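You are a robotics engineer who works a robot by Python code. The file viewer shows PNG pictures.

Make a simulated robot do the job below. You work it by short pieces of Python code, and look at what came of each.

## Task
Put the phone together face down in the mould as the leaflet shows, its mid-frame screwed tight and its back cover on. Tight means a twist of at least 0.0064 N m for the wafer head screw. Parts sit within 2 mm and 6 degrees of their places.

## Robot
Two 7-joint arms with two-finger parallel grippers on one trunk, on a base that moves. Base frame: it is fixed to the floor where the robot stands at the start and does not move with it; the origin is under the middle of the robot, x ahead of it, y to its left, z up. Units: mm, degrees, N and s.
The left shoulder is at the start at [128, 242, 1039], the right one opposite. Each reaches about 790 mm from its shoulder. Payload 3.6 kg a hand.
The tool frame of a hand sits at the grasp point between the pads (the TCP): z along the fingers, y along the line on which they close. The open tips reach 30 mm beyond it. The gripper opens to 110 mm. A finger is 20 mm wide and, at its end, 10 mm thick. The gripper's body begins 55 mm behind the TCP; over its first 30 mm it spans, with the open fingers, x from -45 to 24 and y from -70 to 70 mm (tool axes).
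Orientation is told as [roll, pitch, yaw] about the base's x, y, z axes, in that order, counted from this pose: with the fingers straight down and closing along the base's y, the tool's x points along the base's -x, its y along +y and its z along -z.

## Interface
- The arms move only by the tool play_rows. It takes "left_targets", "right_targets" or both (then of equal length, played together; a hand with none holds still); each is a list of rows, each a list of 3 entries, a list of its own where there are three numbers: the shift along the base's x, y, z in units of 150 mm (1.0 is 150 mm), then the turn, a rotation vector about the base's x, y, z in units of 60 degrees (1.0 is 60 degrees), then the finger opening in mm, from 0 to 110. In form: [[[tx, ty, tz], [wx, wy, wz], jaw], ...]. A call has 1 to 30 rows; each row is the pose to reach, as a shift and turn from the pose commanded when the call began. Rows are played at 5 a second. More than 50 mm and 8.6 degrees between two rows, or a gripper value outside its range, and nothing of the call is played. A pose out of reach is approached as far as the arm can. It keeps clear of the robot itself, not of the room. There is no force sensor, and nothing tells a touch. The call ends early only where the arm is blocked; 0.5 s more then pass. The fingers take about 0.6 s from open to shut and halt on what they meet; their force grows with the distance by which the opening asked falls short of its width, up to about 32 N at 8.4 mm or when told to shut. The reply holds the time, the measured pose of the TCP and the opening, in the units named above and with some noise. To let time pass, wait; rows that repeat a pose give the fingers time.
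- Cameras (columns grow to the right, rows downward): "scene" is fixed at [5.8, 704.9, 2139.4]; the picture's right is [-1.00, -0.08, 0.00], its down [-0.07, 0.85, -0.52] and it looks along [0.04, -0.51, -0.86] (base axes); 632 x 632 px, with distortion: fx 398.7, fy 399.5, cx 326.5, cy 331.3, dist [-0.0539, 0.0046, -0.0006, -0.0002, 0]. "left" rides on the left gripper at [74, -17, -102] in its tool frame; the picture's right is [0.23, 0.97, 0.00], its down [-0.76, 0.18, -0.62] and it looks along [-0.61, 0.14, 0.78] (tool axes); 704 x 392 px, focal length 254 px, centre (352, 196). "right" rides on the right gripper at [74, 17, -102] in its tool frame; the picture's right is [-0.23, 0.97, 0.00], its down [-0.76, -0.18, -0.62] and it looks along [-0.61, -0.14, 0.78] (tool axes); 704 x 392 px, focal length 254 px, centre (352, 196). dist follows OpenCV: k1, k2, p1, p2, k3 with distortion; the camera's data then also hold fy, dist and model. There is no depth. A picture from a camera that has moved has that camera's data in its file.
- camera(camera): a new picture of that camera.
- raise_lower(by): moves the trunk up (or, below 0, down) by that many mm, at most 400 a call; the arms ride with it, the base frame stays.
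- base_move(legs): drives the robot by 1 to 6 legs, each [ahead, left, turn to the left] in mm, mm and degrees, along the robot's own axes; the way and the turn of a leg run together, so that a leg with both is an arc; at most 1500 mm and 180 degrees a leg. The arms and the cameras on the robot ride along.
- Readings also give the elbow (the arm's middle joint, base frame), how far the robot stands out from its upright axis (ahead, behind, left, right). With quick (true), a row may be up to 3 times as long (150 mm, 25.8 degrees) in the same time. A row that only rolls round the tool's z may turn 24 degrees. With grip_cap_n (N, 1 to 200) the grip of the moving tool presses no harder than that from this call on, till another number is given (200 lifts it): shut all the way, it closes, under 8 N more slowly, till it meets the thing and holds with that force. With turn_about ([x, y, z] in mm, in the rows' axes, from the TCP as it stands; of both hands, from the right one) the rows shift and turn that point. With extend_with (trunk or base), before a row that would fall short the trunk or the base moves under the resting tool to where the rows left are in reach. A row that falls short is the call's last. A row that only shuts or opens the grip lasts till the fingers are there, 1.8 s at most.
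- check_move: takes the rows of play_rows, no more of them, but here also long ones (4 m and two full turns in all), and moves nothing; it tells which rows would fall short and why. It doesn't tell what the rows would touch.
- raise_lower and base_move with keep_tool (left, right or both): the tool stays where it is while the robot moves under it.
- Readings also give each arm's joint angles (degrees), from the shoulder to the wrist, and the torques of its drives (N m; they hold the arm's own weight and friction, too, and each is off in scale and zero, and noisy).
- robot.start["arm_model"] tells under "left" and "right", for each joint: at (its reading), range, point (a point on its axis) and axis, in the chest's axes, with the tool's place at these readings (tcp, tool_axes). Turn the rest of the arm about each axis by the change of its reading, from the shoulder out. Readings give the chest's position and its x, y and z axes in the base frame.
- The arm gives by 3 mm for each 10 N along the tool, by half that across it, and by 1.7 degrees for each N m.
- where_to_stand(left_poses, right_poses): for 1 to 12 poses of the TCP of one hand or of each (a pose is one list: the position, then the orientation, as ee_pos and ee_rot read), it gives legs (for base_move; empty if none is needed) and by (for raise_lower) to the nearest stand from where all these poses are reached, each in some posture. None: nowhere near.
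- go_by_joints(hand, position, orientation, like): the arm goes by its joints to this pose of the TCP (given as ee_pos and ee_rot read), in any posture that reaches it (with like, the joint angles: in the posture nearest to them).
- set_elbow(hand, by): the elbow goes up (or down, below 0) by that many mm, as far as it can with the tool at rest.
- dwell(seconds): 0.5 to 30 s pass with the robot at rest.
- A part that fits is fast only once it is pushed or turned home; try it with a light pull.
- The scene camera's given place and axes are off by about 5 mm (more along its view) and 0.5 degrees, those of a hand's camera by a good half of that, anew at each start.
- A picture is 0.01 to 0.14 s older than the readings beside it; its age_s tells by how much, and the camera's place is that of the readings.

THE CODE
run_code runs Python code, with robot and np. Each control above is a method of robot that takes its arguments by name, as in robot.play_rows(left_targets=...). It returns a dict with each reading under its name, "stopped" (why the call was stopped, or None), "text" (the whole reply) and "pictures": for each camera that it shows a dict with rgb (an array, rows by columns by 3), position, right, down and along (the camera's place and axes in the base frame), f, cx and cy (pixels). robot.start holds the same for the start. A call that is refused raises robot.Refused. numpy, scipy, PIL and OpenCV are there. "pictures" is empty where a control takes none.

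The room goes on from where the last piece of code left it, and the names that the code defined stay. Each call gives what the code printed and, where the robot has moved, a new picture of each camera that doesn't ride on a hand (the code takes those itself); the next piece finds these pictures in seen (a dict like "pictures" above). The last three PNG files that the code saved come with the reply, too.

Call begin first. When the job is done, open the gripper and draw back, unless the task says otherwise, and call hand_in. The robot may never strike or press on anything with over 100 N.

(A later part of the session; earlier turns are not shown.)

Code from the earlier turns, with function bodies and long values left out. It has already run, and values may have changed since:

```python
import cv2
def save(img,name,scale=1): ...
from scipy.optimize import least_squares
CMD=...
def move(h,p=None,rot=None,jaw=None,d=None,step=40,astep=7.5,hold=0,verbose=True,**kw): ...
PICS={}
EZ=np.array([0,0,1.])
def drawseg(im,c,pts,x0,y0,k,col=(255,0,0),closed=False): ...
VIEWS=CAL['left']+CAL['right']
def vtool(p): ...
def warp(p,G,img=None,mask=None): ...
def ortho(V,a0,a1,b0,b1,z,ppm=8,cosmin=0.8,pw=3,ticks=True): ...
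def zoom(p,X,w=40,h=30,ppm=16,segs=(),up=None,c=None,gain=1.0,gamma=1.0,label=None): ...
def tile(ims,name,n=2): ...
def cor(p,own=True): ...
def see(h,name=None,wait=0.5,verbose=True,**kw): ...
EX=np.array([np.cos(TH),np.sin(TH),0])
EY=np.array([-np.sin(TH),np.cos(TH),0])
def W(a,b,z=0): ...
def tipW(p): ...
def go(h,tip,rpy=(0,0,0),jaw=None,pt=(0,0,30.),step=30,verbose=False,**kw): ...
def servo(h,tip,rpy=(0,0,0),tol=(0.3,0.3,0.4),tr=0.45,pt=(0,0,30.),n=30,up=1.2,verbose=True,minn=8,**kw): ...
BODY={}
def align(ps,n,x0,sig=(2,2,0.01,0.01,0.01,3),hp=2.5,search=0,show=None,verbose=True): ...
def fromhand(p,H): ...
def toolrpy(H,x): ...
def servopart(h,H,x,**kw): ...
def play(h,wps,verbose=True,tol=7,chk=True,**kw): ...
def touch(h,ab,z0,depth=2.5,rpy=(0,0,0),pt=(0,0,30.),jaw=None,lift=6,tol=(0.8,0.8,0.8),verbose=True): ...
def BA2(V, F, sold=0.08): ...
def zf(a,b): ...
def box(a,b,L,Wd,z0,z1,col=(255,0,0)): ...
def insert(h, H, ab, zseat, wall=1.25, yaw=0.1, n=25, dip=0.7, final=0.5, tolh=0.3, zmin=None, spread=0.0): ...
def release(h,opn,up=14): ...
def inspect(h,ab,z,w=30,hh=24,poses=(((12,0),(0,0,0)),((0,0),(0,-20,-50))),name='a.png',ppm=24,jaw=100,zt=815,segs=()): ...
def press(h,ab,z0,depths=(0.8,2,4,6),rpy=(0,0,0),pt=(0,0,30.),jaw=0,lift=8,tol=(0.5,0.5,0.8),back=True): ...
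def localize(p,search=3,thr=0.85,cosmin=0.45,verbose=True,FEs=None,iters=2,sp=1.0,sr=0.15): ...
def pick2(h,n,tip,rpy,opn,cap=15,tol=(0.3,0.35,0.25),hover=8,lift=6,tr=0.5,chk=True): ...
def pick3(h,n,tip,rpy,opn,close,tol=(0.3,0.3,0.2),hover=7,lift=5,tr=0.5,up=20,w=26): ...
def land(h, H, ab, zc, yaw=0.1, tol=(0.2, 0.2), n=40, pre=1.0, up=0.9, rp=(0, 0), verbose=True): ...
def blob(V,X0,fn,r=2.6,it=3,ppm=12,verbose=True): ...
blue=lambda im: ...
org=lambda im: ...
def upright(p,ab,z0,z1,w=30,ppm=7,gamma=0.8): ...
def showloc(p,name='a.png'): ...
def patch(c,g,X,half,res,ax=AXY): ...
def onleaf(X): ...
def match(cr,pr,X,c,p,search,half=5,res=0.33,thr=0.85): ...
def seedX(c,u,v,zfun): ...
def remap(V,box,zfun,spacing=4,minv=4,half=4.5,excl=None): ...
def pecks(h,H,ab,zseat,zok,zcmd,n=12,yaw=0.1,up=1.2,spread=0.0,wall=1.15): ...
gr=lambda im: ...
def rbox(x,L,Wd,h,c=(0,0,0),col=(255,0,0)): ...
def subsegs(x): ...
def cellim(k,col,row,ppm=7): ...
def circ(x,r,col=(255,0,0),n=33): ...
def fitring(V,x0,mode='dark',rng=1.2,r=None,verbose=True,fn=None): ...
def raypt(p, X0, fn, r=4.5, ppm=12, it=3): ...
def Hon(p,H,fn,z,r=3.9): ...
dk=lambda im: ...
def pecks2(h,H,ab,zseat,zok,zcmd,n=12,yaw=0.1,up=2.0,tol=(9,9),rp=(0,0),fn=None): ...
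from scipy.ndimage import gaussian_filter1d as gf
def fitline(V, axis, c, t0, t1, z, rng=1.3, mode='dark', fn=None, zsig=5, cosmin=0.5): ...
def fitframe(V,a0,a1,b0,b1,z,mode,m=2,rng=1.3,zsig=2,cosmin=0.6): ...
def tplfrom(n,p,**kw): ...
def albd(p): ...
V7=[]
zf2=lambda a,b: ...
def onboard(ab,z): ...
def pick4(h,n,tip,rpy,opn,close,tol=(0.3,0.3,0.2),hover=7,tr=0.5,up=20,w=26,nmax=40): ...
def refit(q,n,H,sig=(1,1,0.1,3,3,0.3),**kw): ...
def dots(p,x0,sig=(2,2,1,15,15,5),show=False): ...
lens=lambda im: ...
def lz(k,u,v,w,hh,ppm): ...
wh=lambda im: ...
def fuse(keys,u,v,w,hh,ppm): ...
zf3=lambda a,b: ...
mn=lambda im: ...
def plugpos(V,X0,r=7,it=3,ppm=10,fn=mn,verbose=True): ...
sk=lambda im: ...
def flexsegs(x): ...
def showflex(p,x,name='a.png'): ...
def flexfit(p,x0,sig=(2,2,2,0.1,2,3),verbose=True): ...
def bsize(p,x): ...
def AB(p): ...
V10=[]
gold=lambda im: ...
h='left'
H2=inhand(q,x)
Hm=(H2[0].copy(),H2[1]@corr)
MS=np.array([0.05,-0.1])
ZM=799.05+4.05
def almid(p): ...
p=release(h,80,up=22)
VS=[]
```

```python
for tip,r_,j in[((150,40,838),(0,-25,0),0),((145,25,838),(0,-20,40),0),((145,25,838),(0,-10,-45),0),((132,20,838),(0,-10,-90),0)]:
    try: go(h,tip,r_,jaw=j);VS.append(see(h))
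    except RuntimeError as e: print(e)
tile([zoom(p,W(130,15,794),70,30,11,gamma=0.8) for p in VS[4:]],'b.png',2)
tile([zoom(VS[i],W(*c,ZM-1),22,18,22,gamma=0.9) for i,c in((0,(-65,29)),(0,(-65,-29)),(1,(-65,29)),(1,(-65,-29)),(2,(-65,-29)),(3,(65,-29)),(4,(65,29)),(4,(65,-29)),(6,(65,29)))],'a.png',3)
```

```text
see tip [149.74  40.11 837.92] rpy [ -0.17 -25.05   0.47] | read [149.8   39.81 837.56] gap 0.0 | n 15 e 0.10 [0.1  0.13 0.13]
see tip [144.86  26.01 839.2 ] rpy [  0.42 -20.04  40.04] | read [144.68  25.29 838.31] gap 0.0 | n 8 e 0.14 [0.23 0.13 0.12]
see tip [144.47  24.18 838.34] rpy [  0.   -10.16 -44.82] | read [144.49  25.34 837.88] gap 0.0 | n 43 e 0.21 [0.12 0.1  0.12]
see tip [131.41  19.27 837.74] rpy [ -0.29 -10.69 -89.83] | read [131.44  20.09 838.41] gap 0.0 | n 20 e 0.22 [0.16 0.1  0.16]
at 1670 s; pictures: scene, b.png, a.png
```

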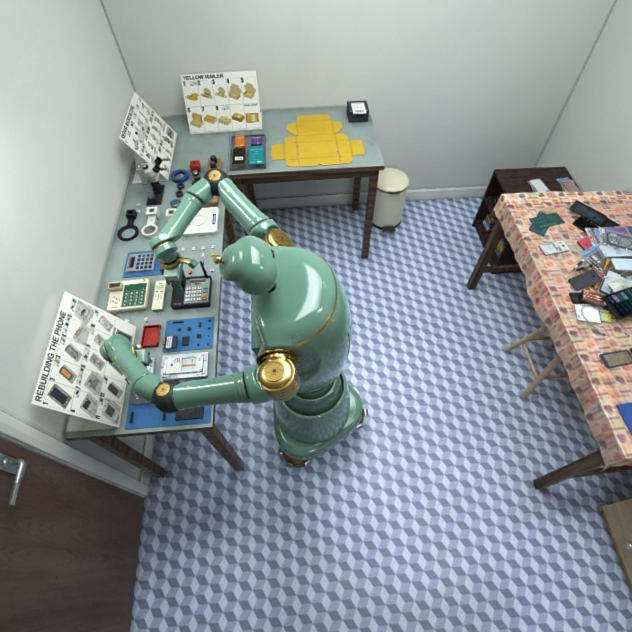

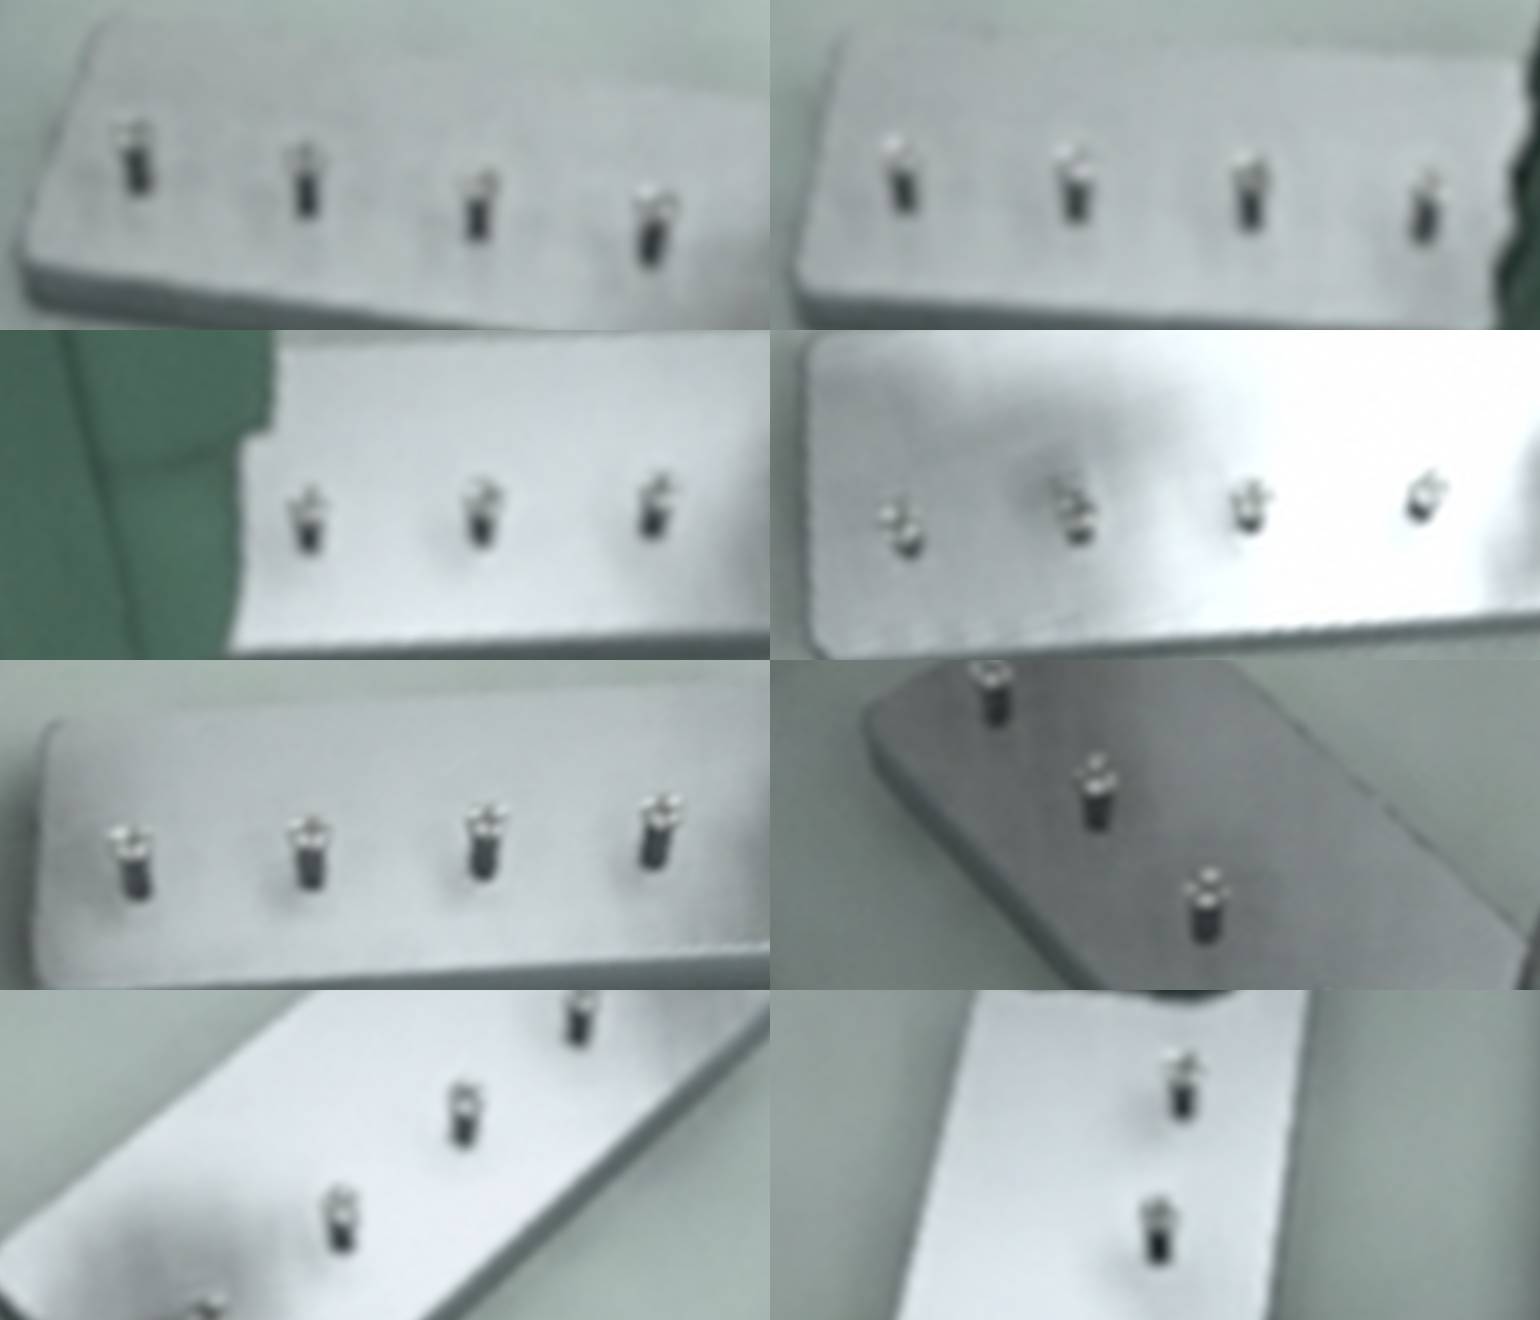

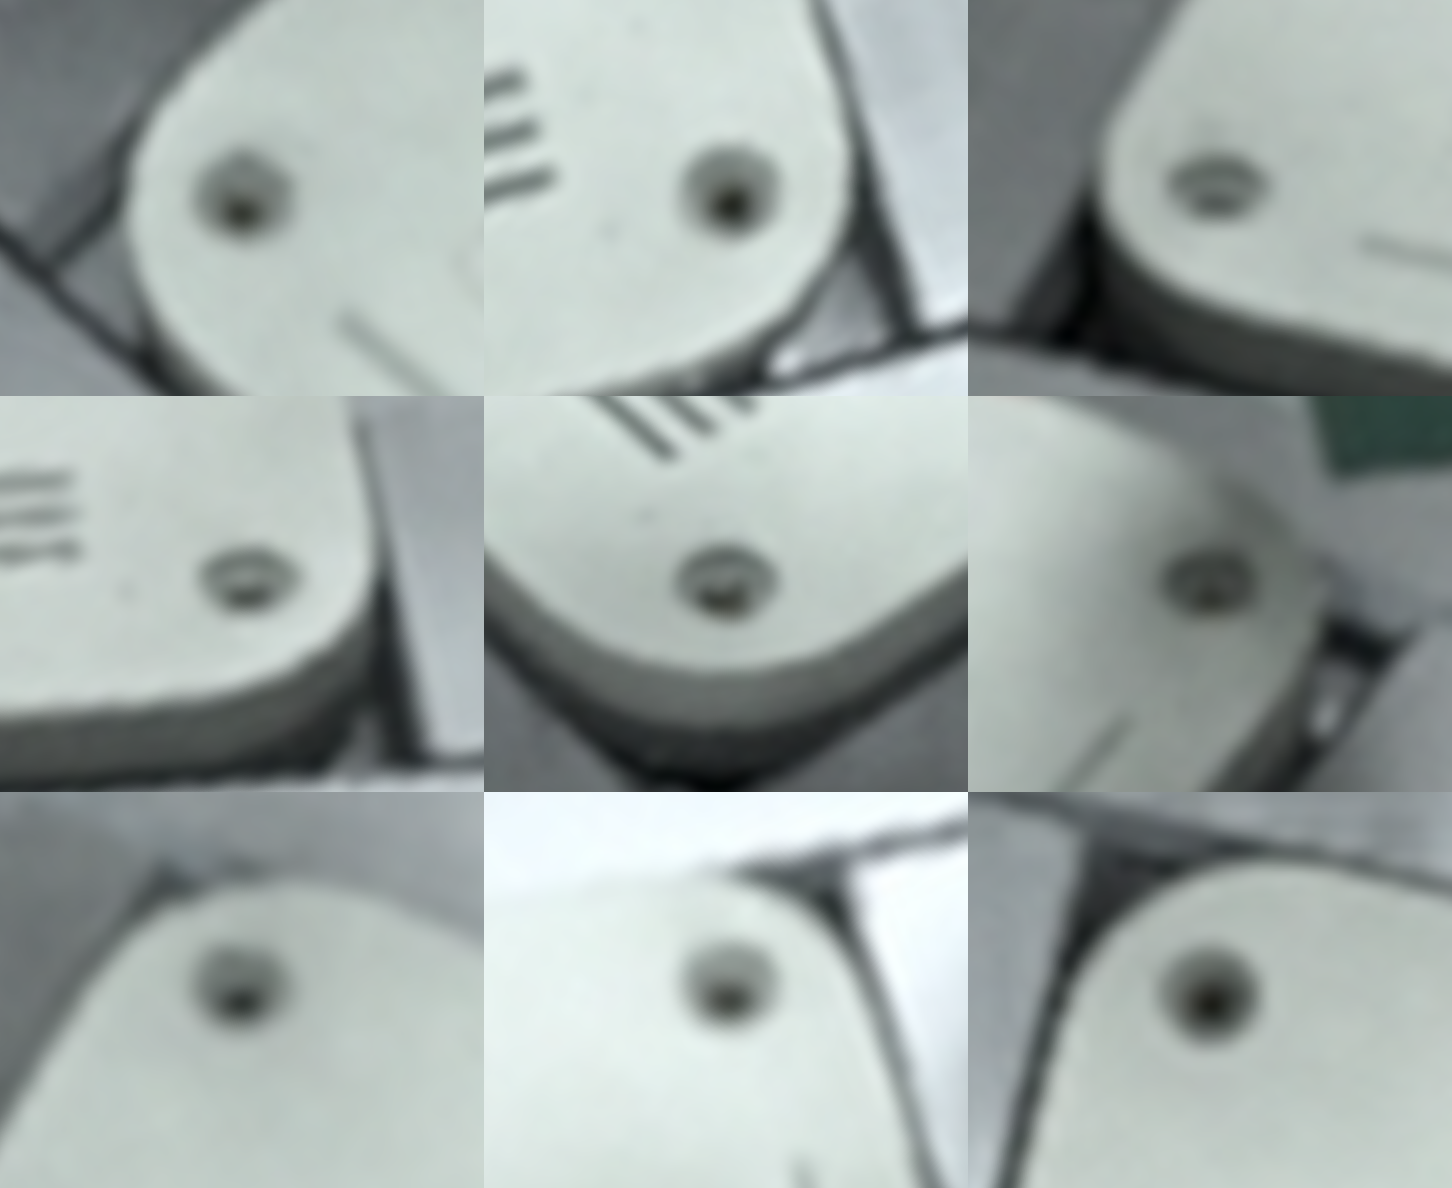

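```python
VV=VS[4:]+[PICS['g_mid0'],PICS['g_mid2']]
def seen_ok(p,X,r=3,cm=0.45):
    im,m,d,cv_=warp(p,np.array(X)+np.array([[[r,r,0],[-r,r,0]],[[r,-r,0],[-r,-r,0]]]));return m.all() and cv_.min()>cm
SCR=[]
for b in(-9,7,23,39):
    X=W(129.5,b,791.5);Vb=[p for p in VV+VIEWS if seen_ok(p,X) and (lambda d:d[2]/np.linalg.norm(d)<0.85 and np.linalg.norm(d)<230)(cor(p)['position']-X)]
    SCR.append(blob(Vb,X,gold,r=3.5))
Vb=[p for p in VV+VIEWS if seen_ok(p,W(130,23,794))]
Vb=sorted(Vb,key=lambda p:np.linalg.norm(cor(p)['position']-W(130,23,794))*(cor(p)['position'][2]-794)**0.5)[:12]
tile([upright(p,SCR[2][:2],785,801,w=10,ppm=26) for p in Vb],'a.png',6)
Vb=[p for p in VV+VIEWS+V10+V7 if seen_ok(p,W(133.5,-31.7,835),cm=0.2) and seen_ok(p,W(133.5,-31.7,880),cm=0.05)]
Vb=sorted(Vb,key=lambda p:(lambda d:np.linalg.norm(d)/np.hypot(*d[:2])*np.linalg.norm(d))(cor(p)['position']-W(133.5,-31.7,850)))[:6]
tile([upright(p,(133.5,-31.7),780,915,w=30,ppm=8) for p in Vb],'b.png',6)
```

```text
[128.48  -9.88 790.01] res 0.06 4
[128.66   6.   789.78] res 0.11 5
[128.71  21.94 789.79] res 0.16 5
[128.76  37.93 789.8 ] res 0.23 5
at 1670 s; pictures: a.png, b.png
```

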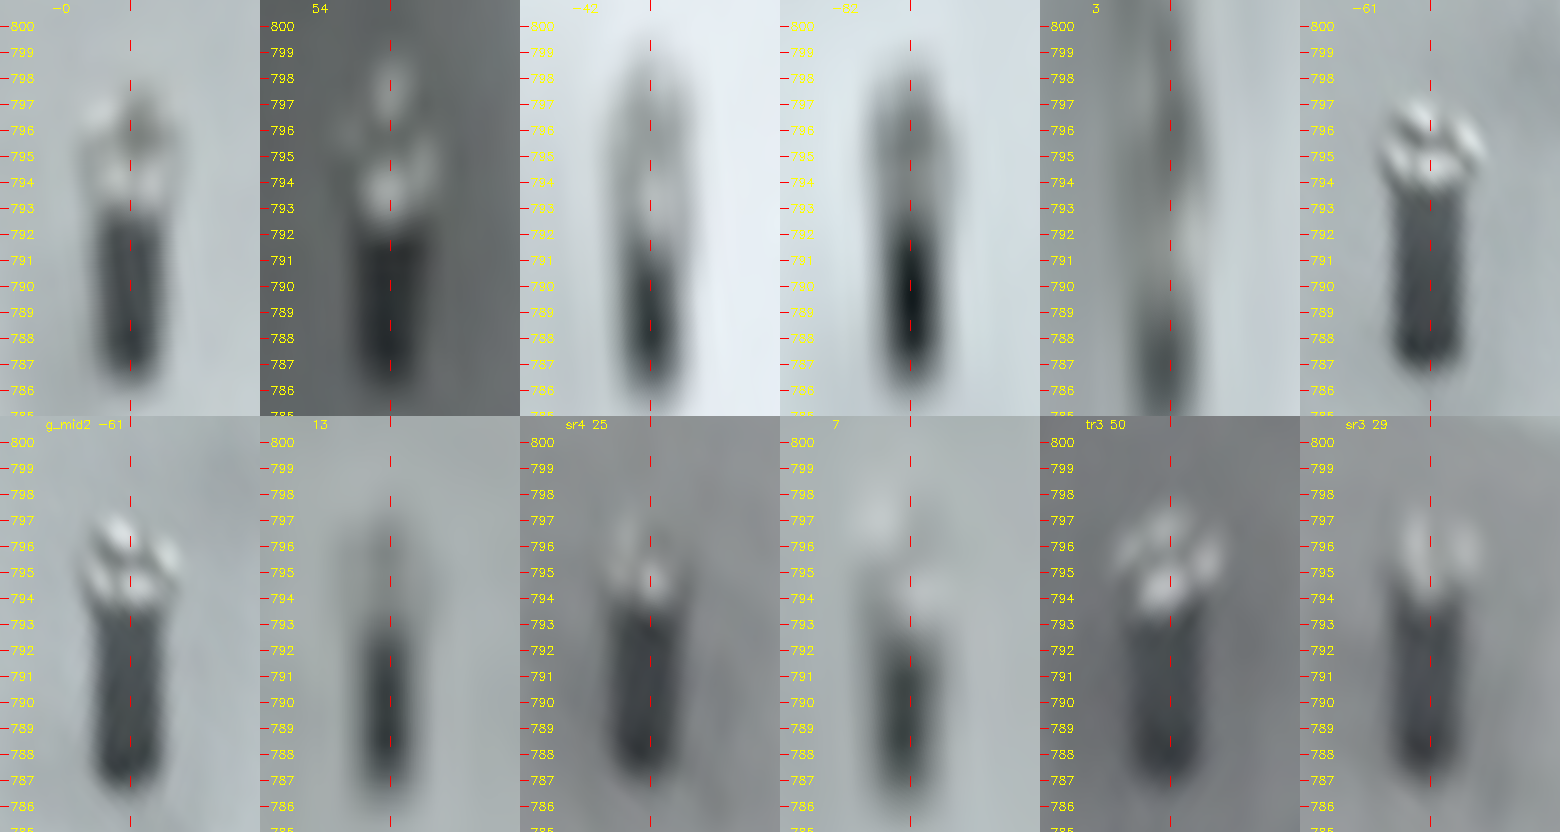

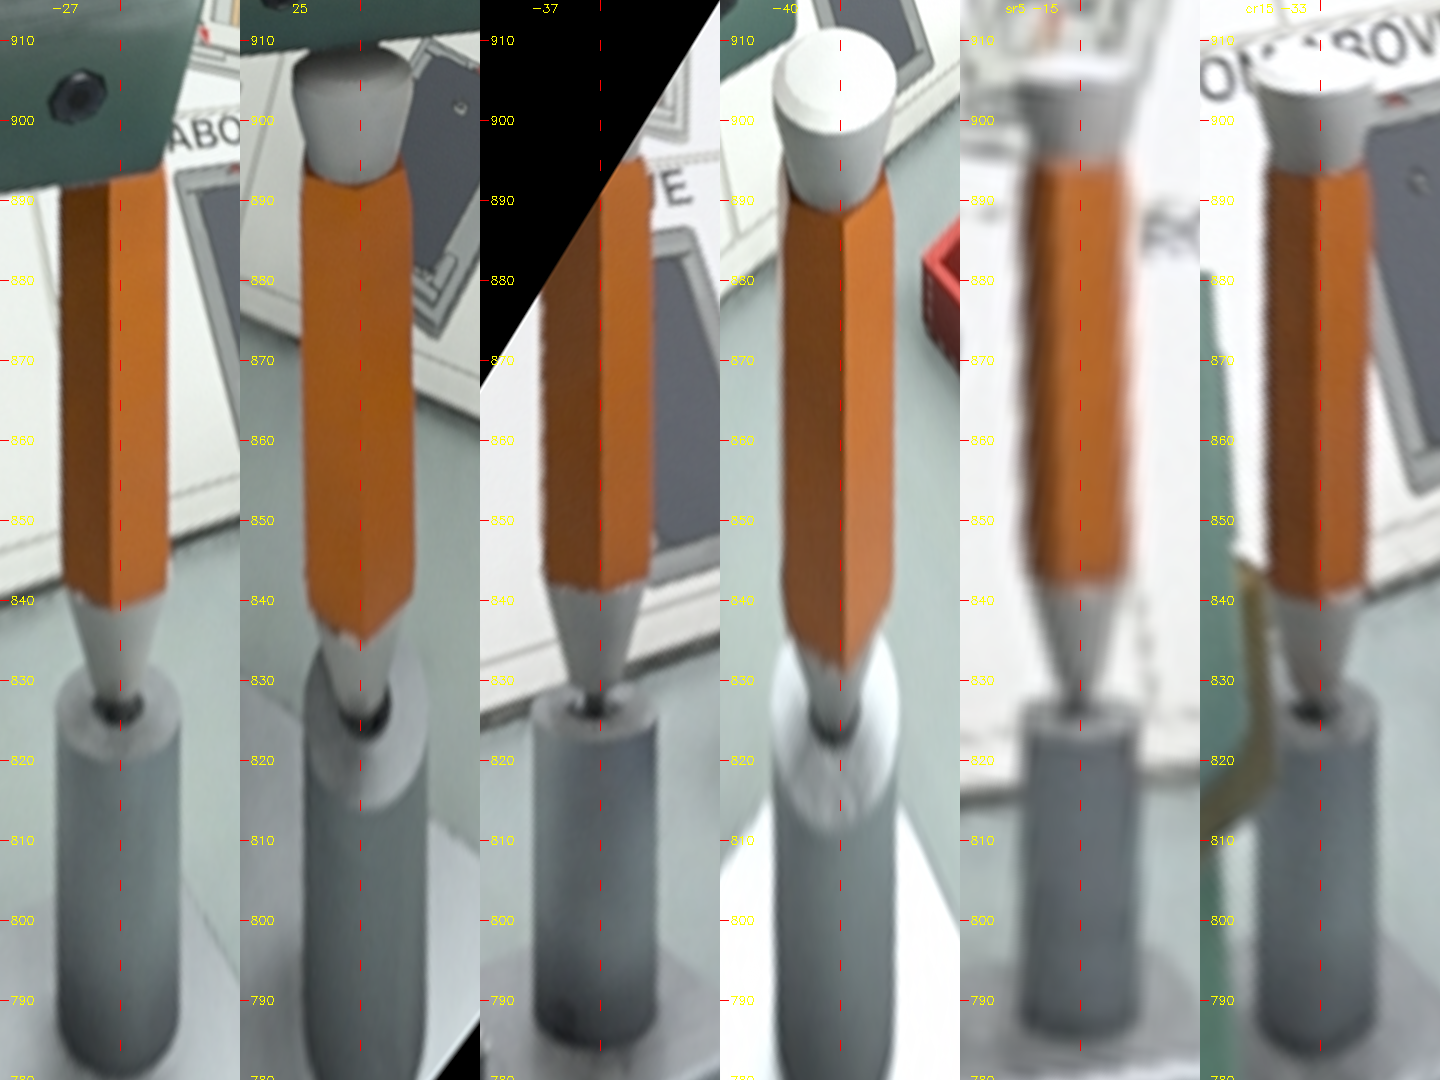

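```python
go('left',(110,60,870),(0,0,-60),jaw=0)
go('left',(20,200,900),(0,0,0),jaw=60)
go('left',(-30,270,960),(0,0,0),jaw=100)
h='right'
go(h,(20,-120,930),(0,0,0),jaw=60)
VD=[]
for tip,r_ in[((85,-60,880),(0,0,23)),((75,-32,880),(0,0,-5)),((85,5,880),(0,0,-37)),((125,25,885),(0,0,-80))]:
    go(h,tip,r_,jaw=60);VD.append(see(h))
tile([upright(p,(134.3,-31.6),780,915,w=30,ppm=10) for p in VD],'b.png',4)
print(VD[-1]['q'],robot.start['arm_model']['right'] if 0 else '')
```

```text
see tip [ 84.33 -60.27 880.02] rpy [ 0.11 -0.29 23.27] | read [ 83.67 -60.79 880.1 ] gap 59.5 | n 56 e 0.15 [0.16 0.1  0.17]
see tip [ 74.42 -31.7  880.02] rpy [ 0.01 -0.13 -5.02] | read [ 75.07 -32.03 880.4 ] gap 59.5 | n 57 e 0.14 [0.13 0.12 0.09]
see tip [ 84.66   4.98 880.32] rpy [ -0.23   0.01 -36.89] | read [ 84.7    5.02 881.7 ] gap 59.5 | n 52 e 0.27 [0.05 0.06 0.09]
see tip [124.42  24.61 884.37] rpy [  0.14  -0.27 -80.14] | read [124.06  24.18 885.2 ] gap 59.5 | n 36 e 0.32 [0.14 0.12 0.2 ]
[ 107.8   -6.4 -115.2   47.6  -94.2   90.7  -77. ]
at 1684 s; pictures: scene, b.png
```

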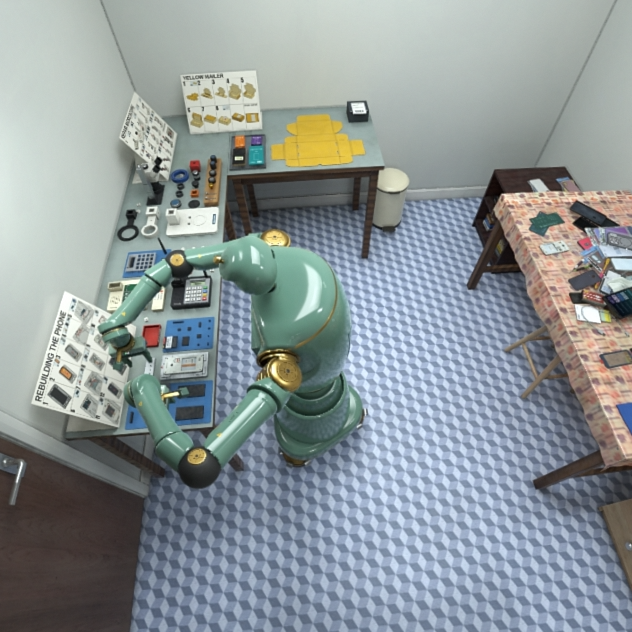

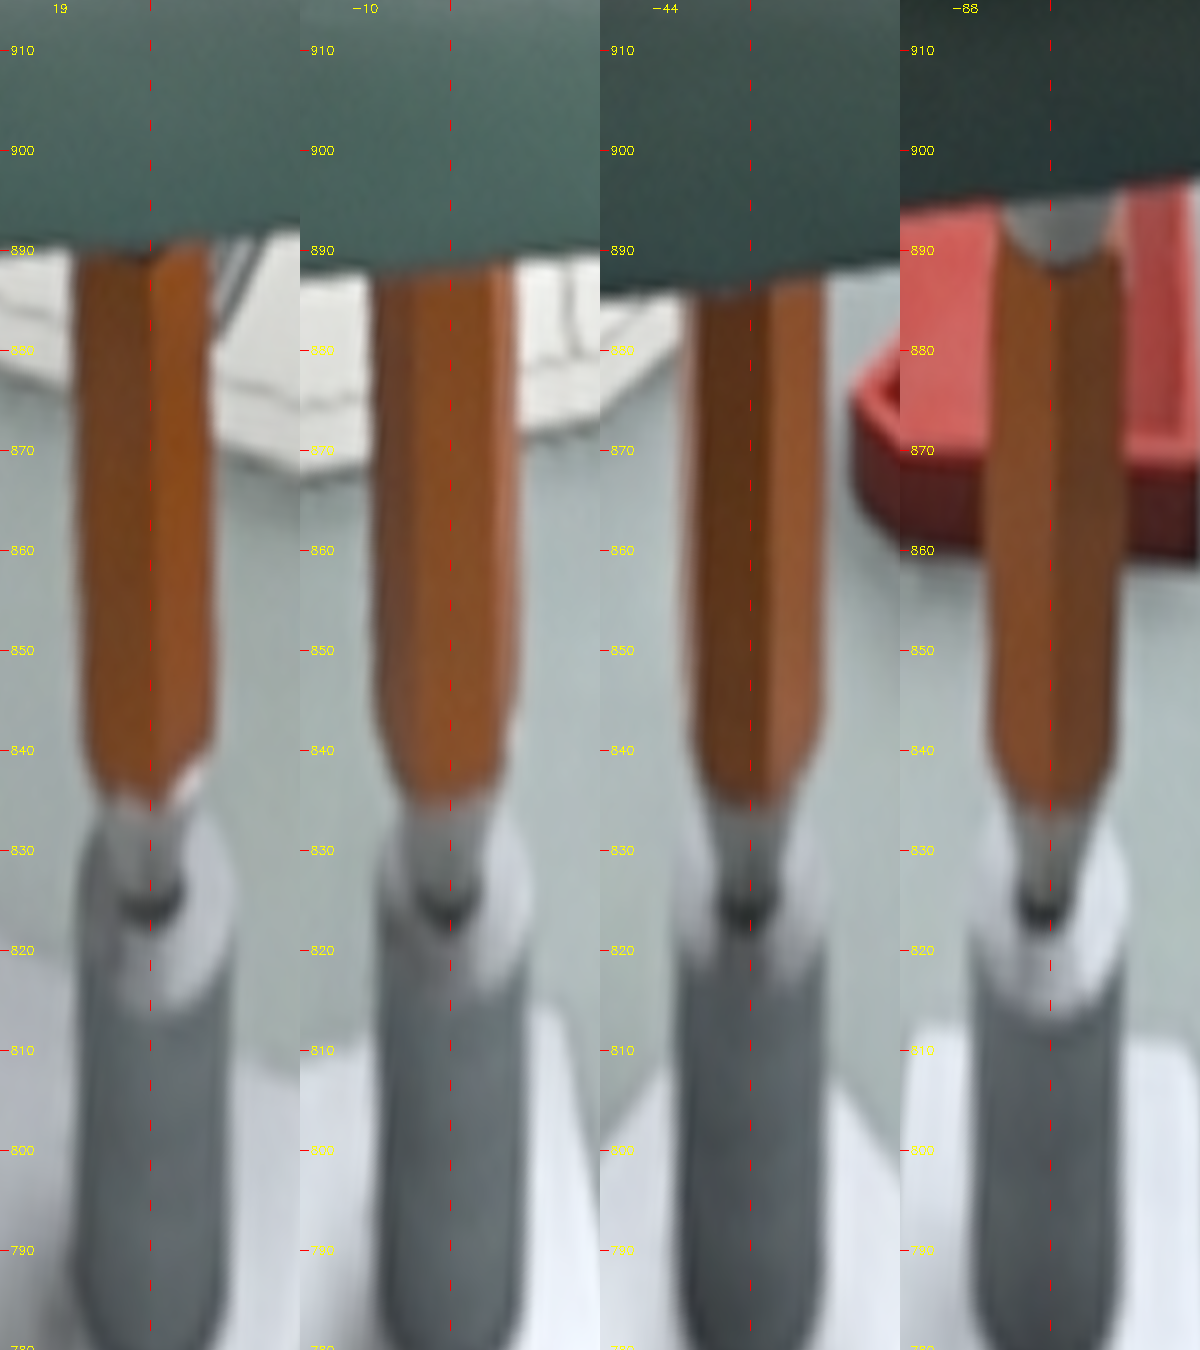

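```python
def silh(p,ab,z,half,fn,rng=2.5):
    c=cor(p);X=W(*ab,0);d=X-c['position'];d[2]=0;d/=np.linalg.norm(d);r=np.cross(d,EZ)
    s_=np.arange(-half-rng,half+rng,0.05);G=X[None,None]+s_[None,:,None]*r+(z+np.arange(-3,3.1,0.5))[:,None,None]*EZ
    im,m,_,_=warp(p,G,mask=BODY[p['hand']])
    if m.mean()<0.99: return None
    g=np.abs(gf(fn(im).mean(0),5,order=1));n=int(2*rng/0.05)
    e0=s_[np.argmax(g[:n])];e1=s_[len(s_)-n+np.argmax(g[-n:])]
    return np.array([r@EX,r@EY]),(e0+e1)/2,e1-e0
def axisat(V,ab,z,half,fn,verbose=True):
    O=[o for o in(silh(p,ab,z,half,fn) for p in V) if o]
    A=np.array([o[0] for o in O]);y=np.array([o[1] for o in O]);x=least_squares(lambda x:(A@x-y)/0.1,[0,0],loss='cauchy').x
    if verbose: print(z,np.array(ab)+x,'res',A@x-y,'w',np.array([o[2] for o in O]))
    return np.array(ab)+x
og=lambda im:np.clip((im[...,0]-im[...,2])/(im[...,0]+im[...,2]+10),-0.1,0.25)
HA=[axisat(VD,(134.3,-31.6),z,7,og) for z in(848,860,872,882)]
TA_=[axisat(VD,(134.3,-31.6),z,7.8,lambda im:im.mean(-1)) for z in(797,806,815)]
print(robot.start['arm_model']['right'])
```

```text
848 [134.05 -31.58] res [-0.02  0.28 -0.59 -0.  ] w [13.35 13.9  13.   12.5 ]
860 [134.12 -31.24] res [-0.05  0.07 -0.86 -0.01] w [13.7  14.2  13.55 13.95]
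872 [133.87 -31.24] res [-0.01  0.02 -0.73  2.92] w [13.65 14.4  13.65 14.  ]
882 [136.8  -31.49] res [0.] w [14.]
797 [134.48 -31.82] res [ 0.02  0.01 -0.04  0.03] w [15.8  15.25 15.25 15.2 ]
806 [134.69 -31.89] res [ 0.07 -0.01 -0.07  0.1 ] w [15.15 15.35 15.4  14.95]
815 [134.61 -31.94] res [-0.01  0.05 -0.1   0.03] w [15.55 15.45 15.25 15.55]
{'at': [145.47, 23.7, -86.95, 105.7, -92.31, 120.06, -135.46], 'range': [[-66.0, 170.0], [-23.0, 147.0], [-147.0, 147.0], [2.0, 144.0], [-164.0, 164.0], [-164.0, 164.0], [-172.0, 172.0]], 'point': [[19.3, -173.8, 0.1], [19.3, -241.8, 0.1], [67.8, -279.4, 70.7], [186.4, -340.6, 246.1], [205.8, -253.5, 283.3], [212.9, -59.8, 311.4], [229.5, -59.8, 259.0]], 'axis': [[0.0, -1.0, -0.0001], [0.8242, 0.0001, -0.5663], [0.5186, -0.402, 0.7546], [-0.8351, -0.0488, 0.5479], [0.0363, 0.989, 0.1433], [-0.4276, 0.6171, -0.6605], [0.3028, 0.0002, -0.9531]], 'slides': [False, False, False, False, False, False, False], 'tcp': [270.4, -59.8, 130.3], 'tool_axes': [[-0.9531, -0.0004, -0.3028], [-0.0004, 1.0, 0.0001], [0.3028, 0.0002, -0.9531]]}
at 1684 s; pictures: none, as the robot has not moved
```

```python
go(h,(122,25,930),(0,0,-70),jaw=60)
DR=(-0.2,-0.67,-33)
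go(h,(133.3,-30.6,930),DR,jaw=30)
p=see(h)
go(h,(134.0,-31.2,870),DR,jaw=30,step=12)
p=servo(h,np.array([134.25,-31.48,845]),DR,tol=(0.3,0.3,0.6),tr=0.3);PICS['g_drv0']=p
print(p['q'])
im=cv2.resize(p['rgb'][:280,230:450],None,fx=5,fy=5,interpolation=cv2.INTER_LANCZOS4);im=(255*(im/255)**0.7).astype(np.uint8)
t,R=vtool(p);drawseg(im,cor(p),[t+R@[0,0,-20],t+R@[0,0,90]],230,0,5)
save(im,'a.png')
```

```text
see tip [132.9  -31.15 930.07] rpy [ -0.35  -0.7  -32.77] | read [132.29 -31.45 929.3 ] gap 30.1 | n 52 e 0.14 [0.23 0.22 0.19]
servo right tries 4 ok True at [134.29 -31.34 845.34] err [0.04 0.14 0.34] rot [-0.06 -0.08  0.26] gap 30.1 n 40 sd [0.13 0.1  0.15]
[ 104.9    1.4 -116.9   53.4  -95.3   84.8 -123.8]
at 1694 s; pictures: scene, a.png
```

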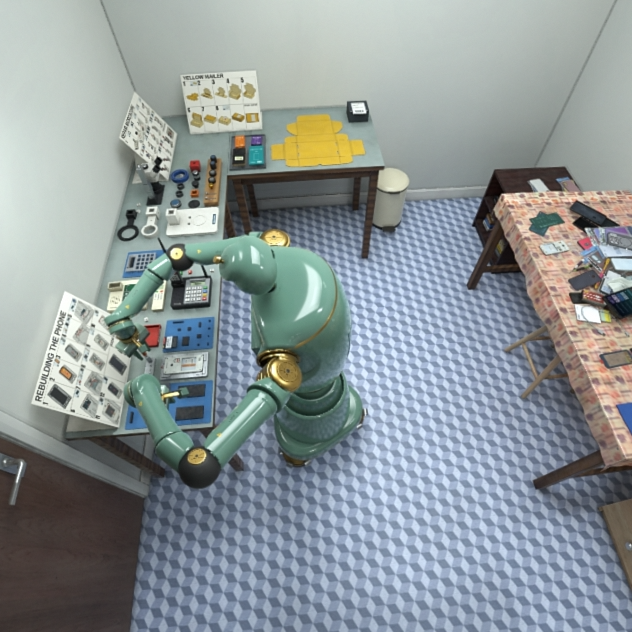

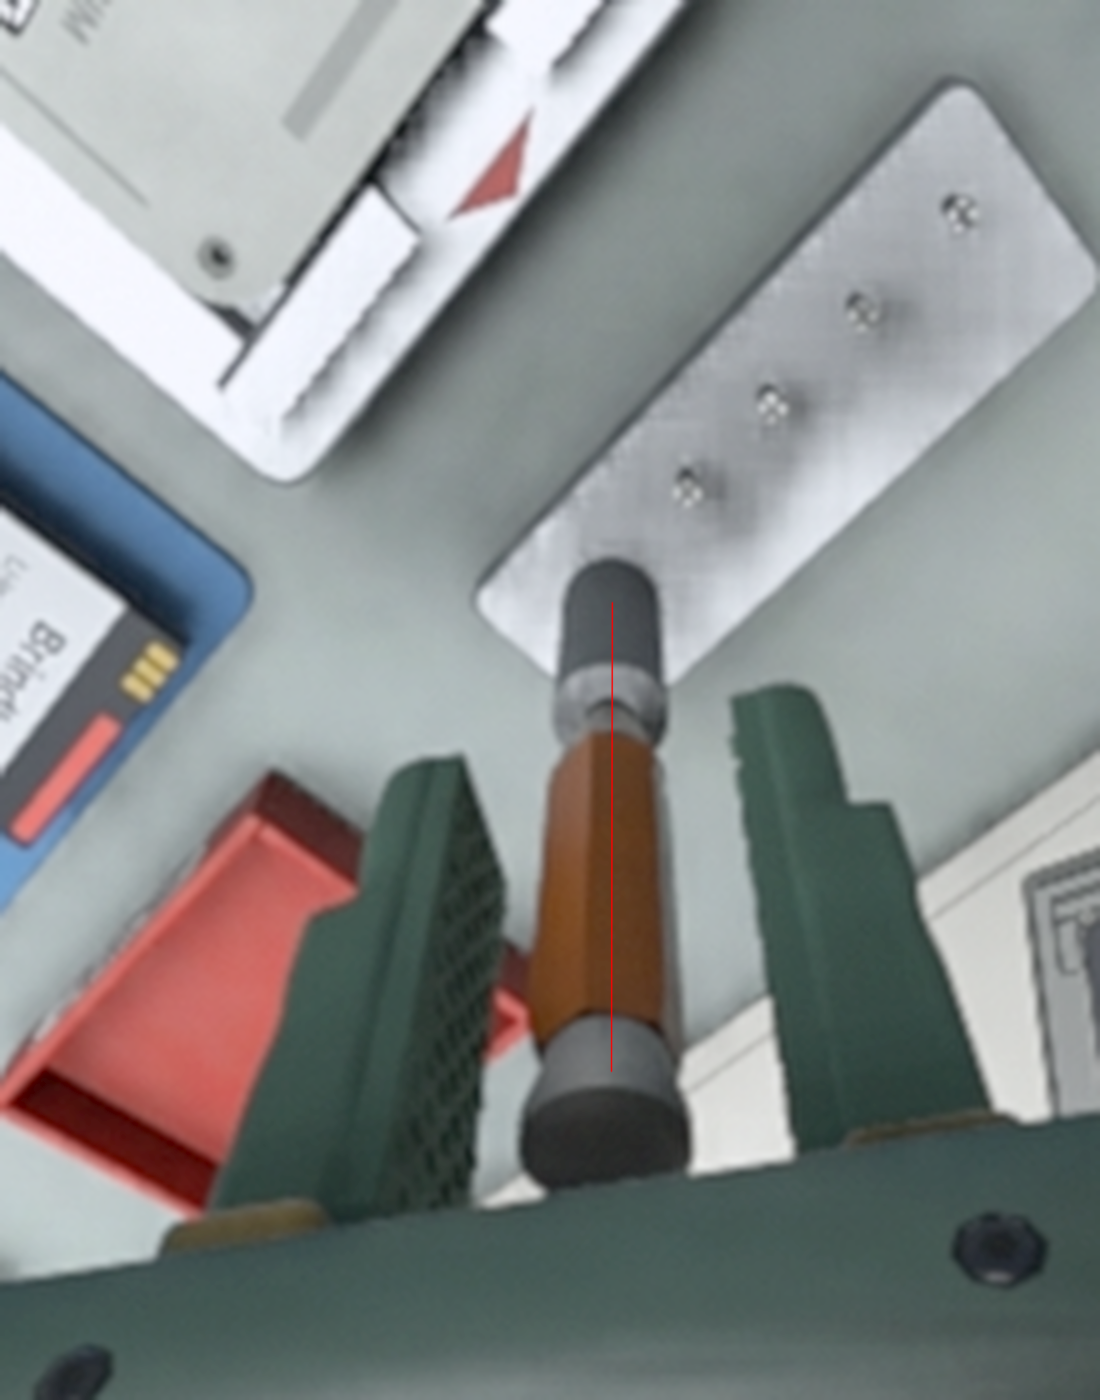

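```python
def drvim(p,L=90):
    im=cv2.resize(p['rgb'][:280,270:430],None,fx=5,fy=5,interpolation=cv2.INTER_LANCZOS4);im=(255*(im/255)**0.7).astype(np.uint8)
    t,R=vtool(p)
    for z in(-20,30,60,L): drawseg(im,cor(p),[t+R@[0,-8,z],t+R@[0,-5,z]],270,0,5)
    return im
move(h,jaw=0,grip_cap_n=6,hold=3,verbose=False);p1=see(h,'g_drv1')
move(h,jaw=0,grip_cap_n=30,hold=5,verbose=False);p2=see(h,'g_drv2')
tile([drvim(p1),drvim(p2)],'a.png')
```

```text
see tip [133.75 -31.85 845.45] rpy [ -0.27  -0.62 -32.74] | read [134.43 -32.16 845.  ] gap 13.9 | n 46 e 0.18 [0.13 0.1  0.12]
see tip [133.89 -31.78 845.39] rpy [ -0.25  -0.69 -32.76] | read [134.52 -32.05 845.  ] gap 13.7 | n 42 e 0.18 [0.15 0.11 0.16]
at 1698 s; pictures: scene, a.png
```

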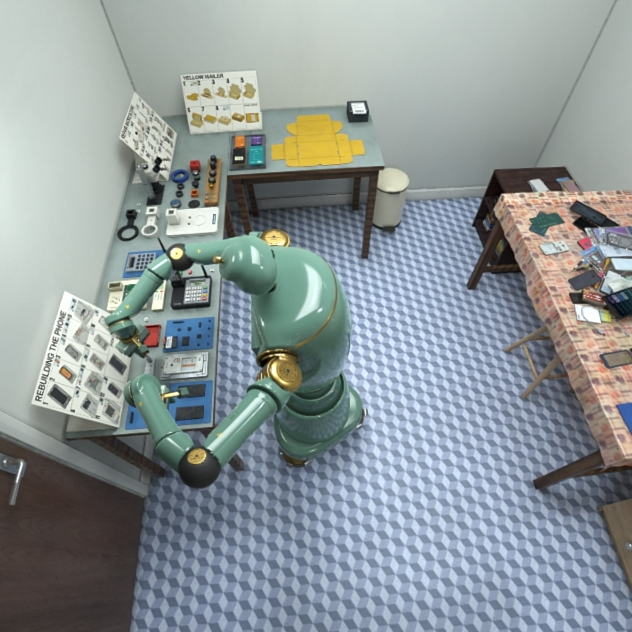

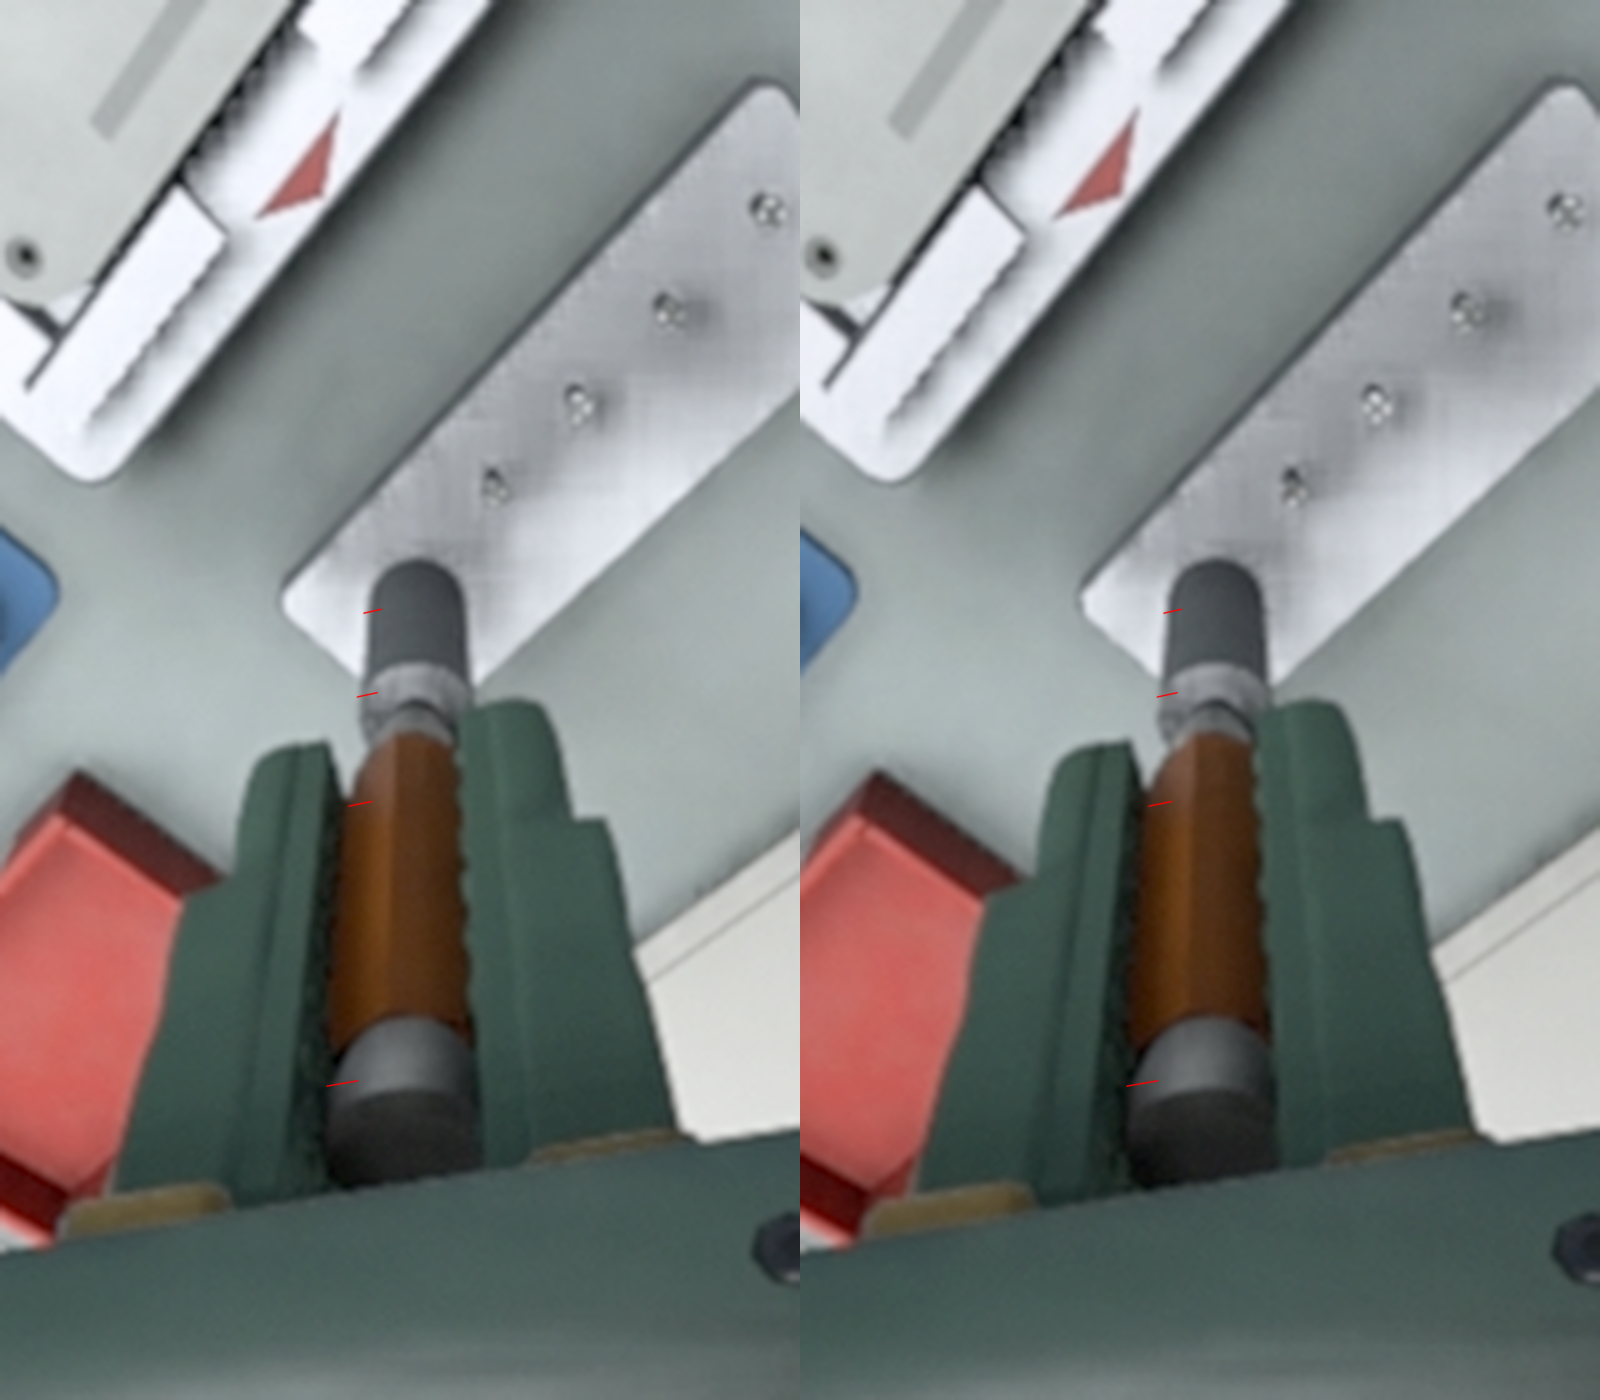

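```python
DRV_HOME=(CMD[h][0].copy(),CMD[h][1].copy(),tipW(p2))
move(h,d=[0,0,25],step=4,verbose=False);p1=see(h)
move(h,d=[0,0,35],step=4,verbose=False);p2=see(h)
go(h,(105,-20,908),(0,0,-33),step=10);p3=see(h)
tile([drvim(p1),drvim(p3)],'a.png')
```

```text
see tip [134.59 -31.62 870.35] rpy [ -0.32  -0.73 -32.78] | read [135.39 -31.85 871.2 ] gap 13.7 | n 46 e 0.14 [0.18 0.12 0.13]
see tip [134.29 -30.29 904.64] rpy [ -0.31  -0.86 -32.8 ] | read [135.2  -30.31 905.  ] gap 13.7 | n 52 e 0.17 [0.18 0.17 0.18]
see tip [104.68 -19.8  908.  ] rpy [ -0.22   0.12 -32.87] | read [104.89 -20.22 907.8 ] gap 13.7 | n 68 e 0.22 [0.06 0.08 0.1 ]
at 1705 s; pictures: scene, a.png
```

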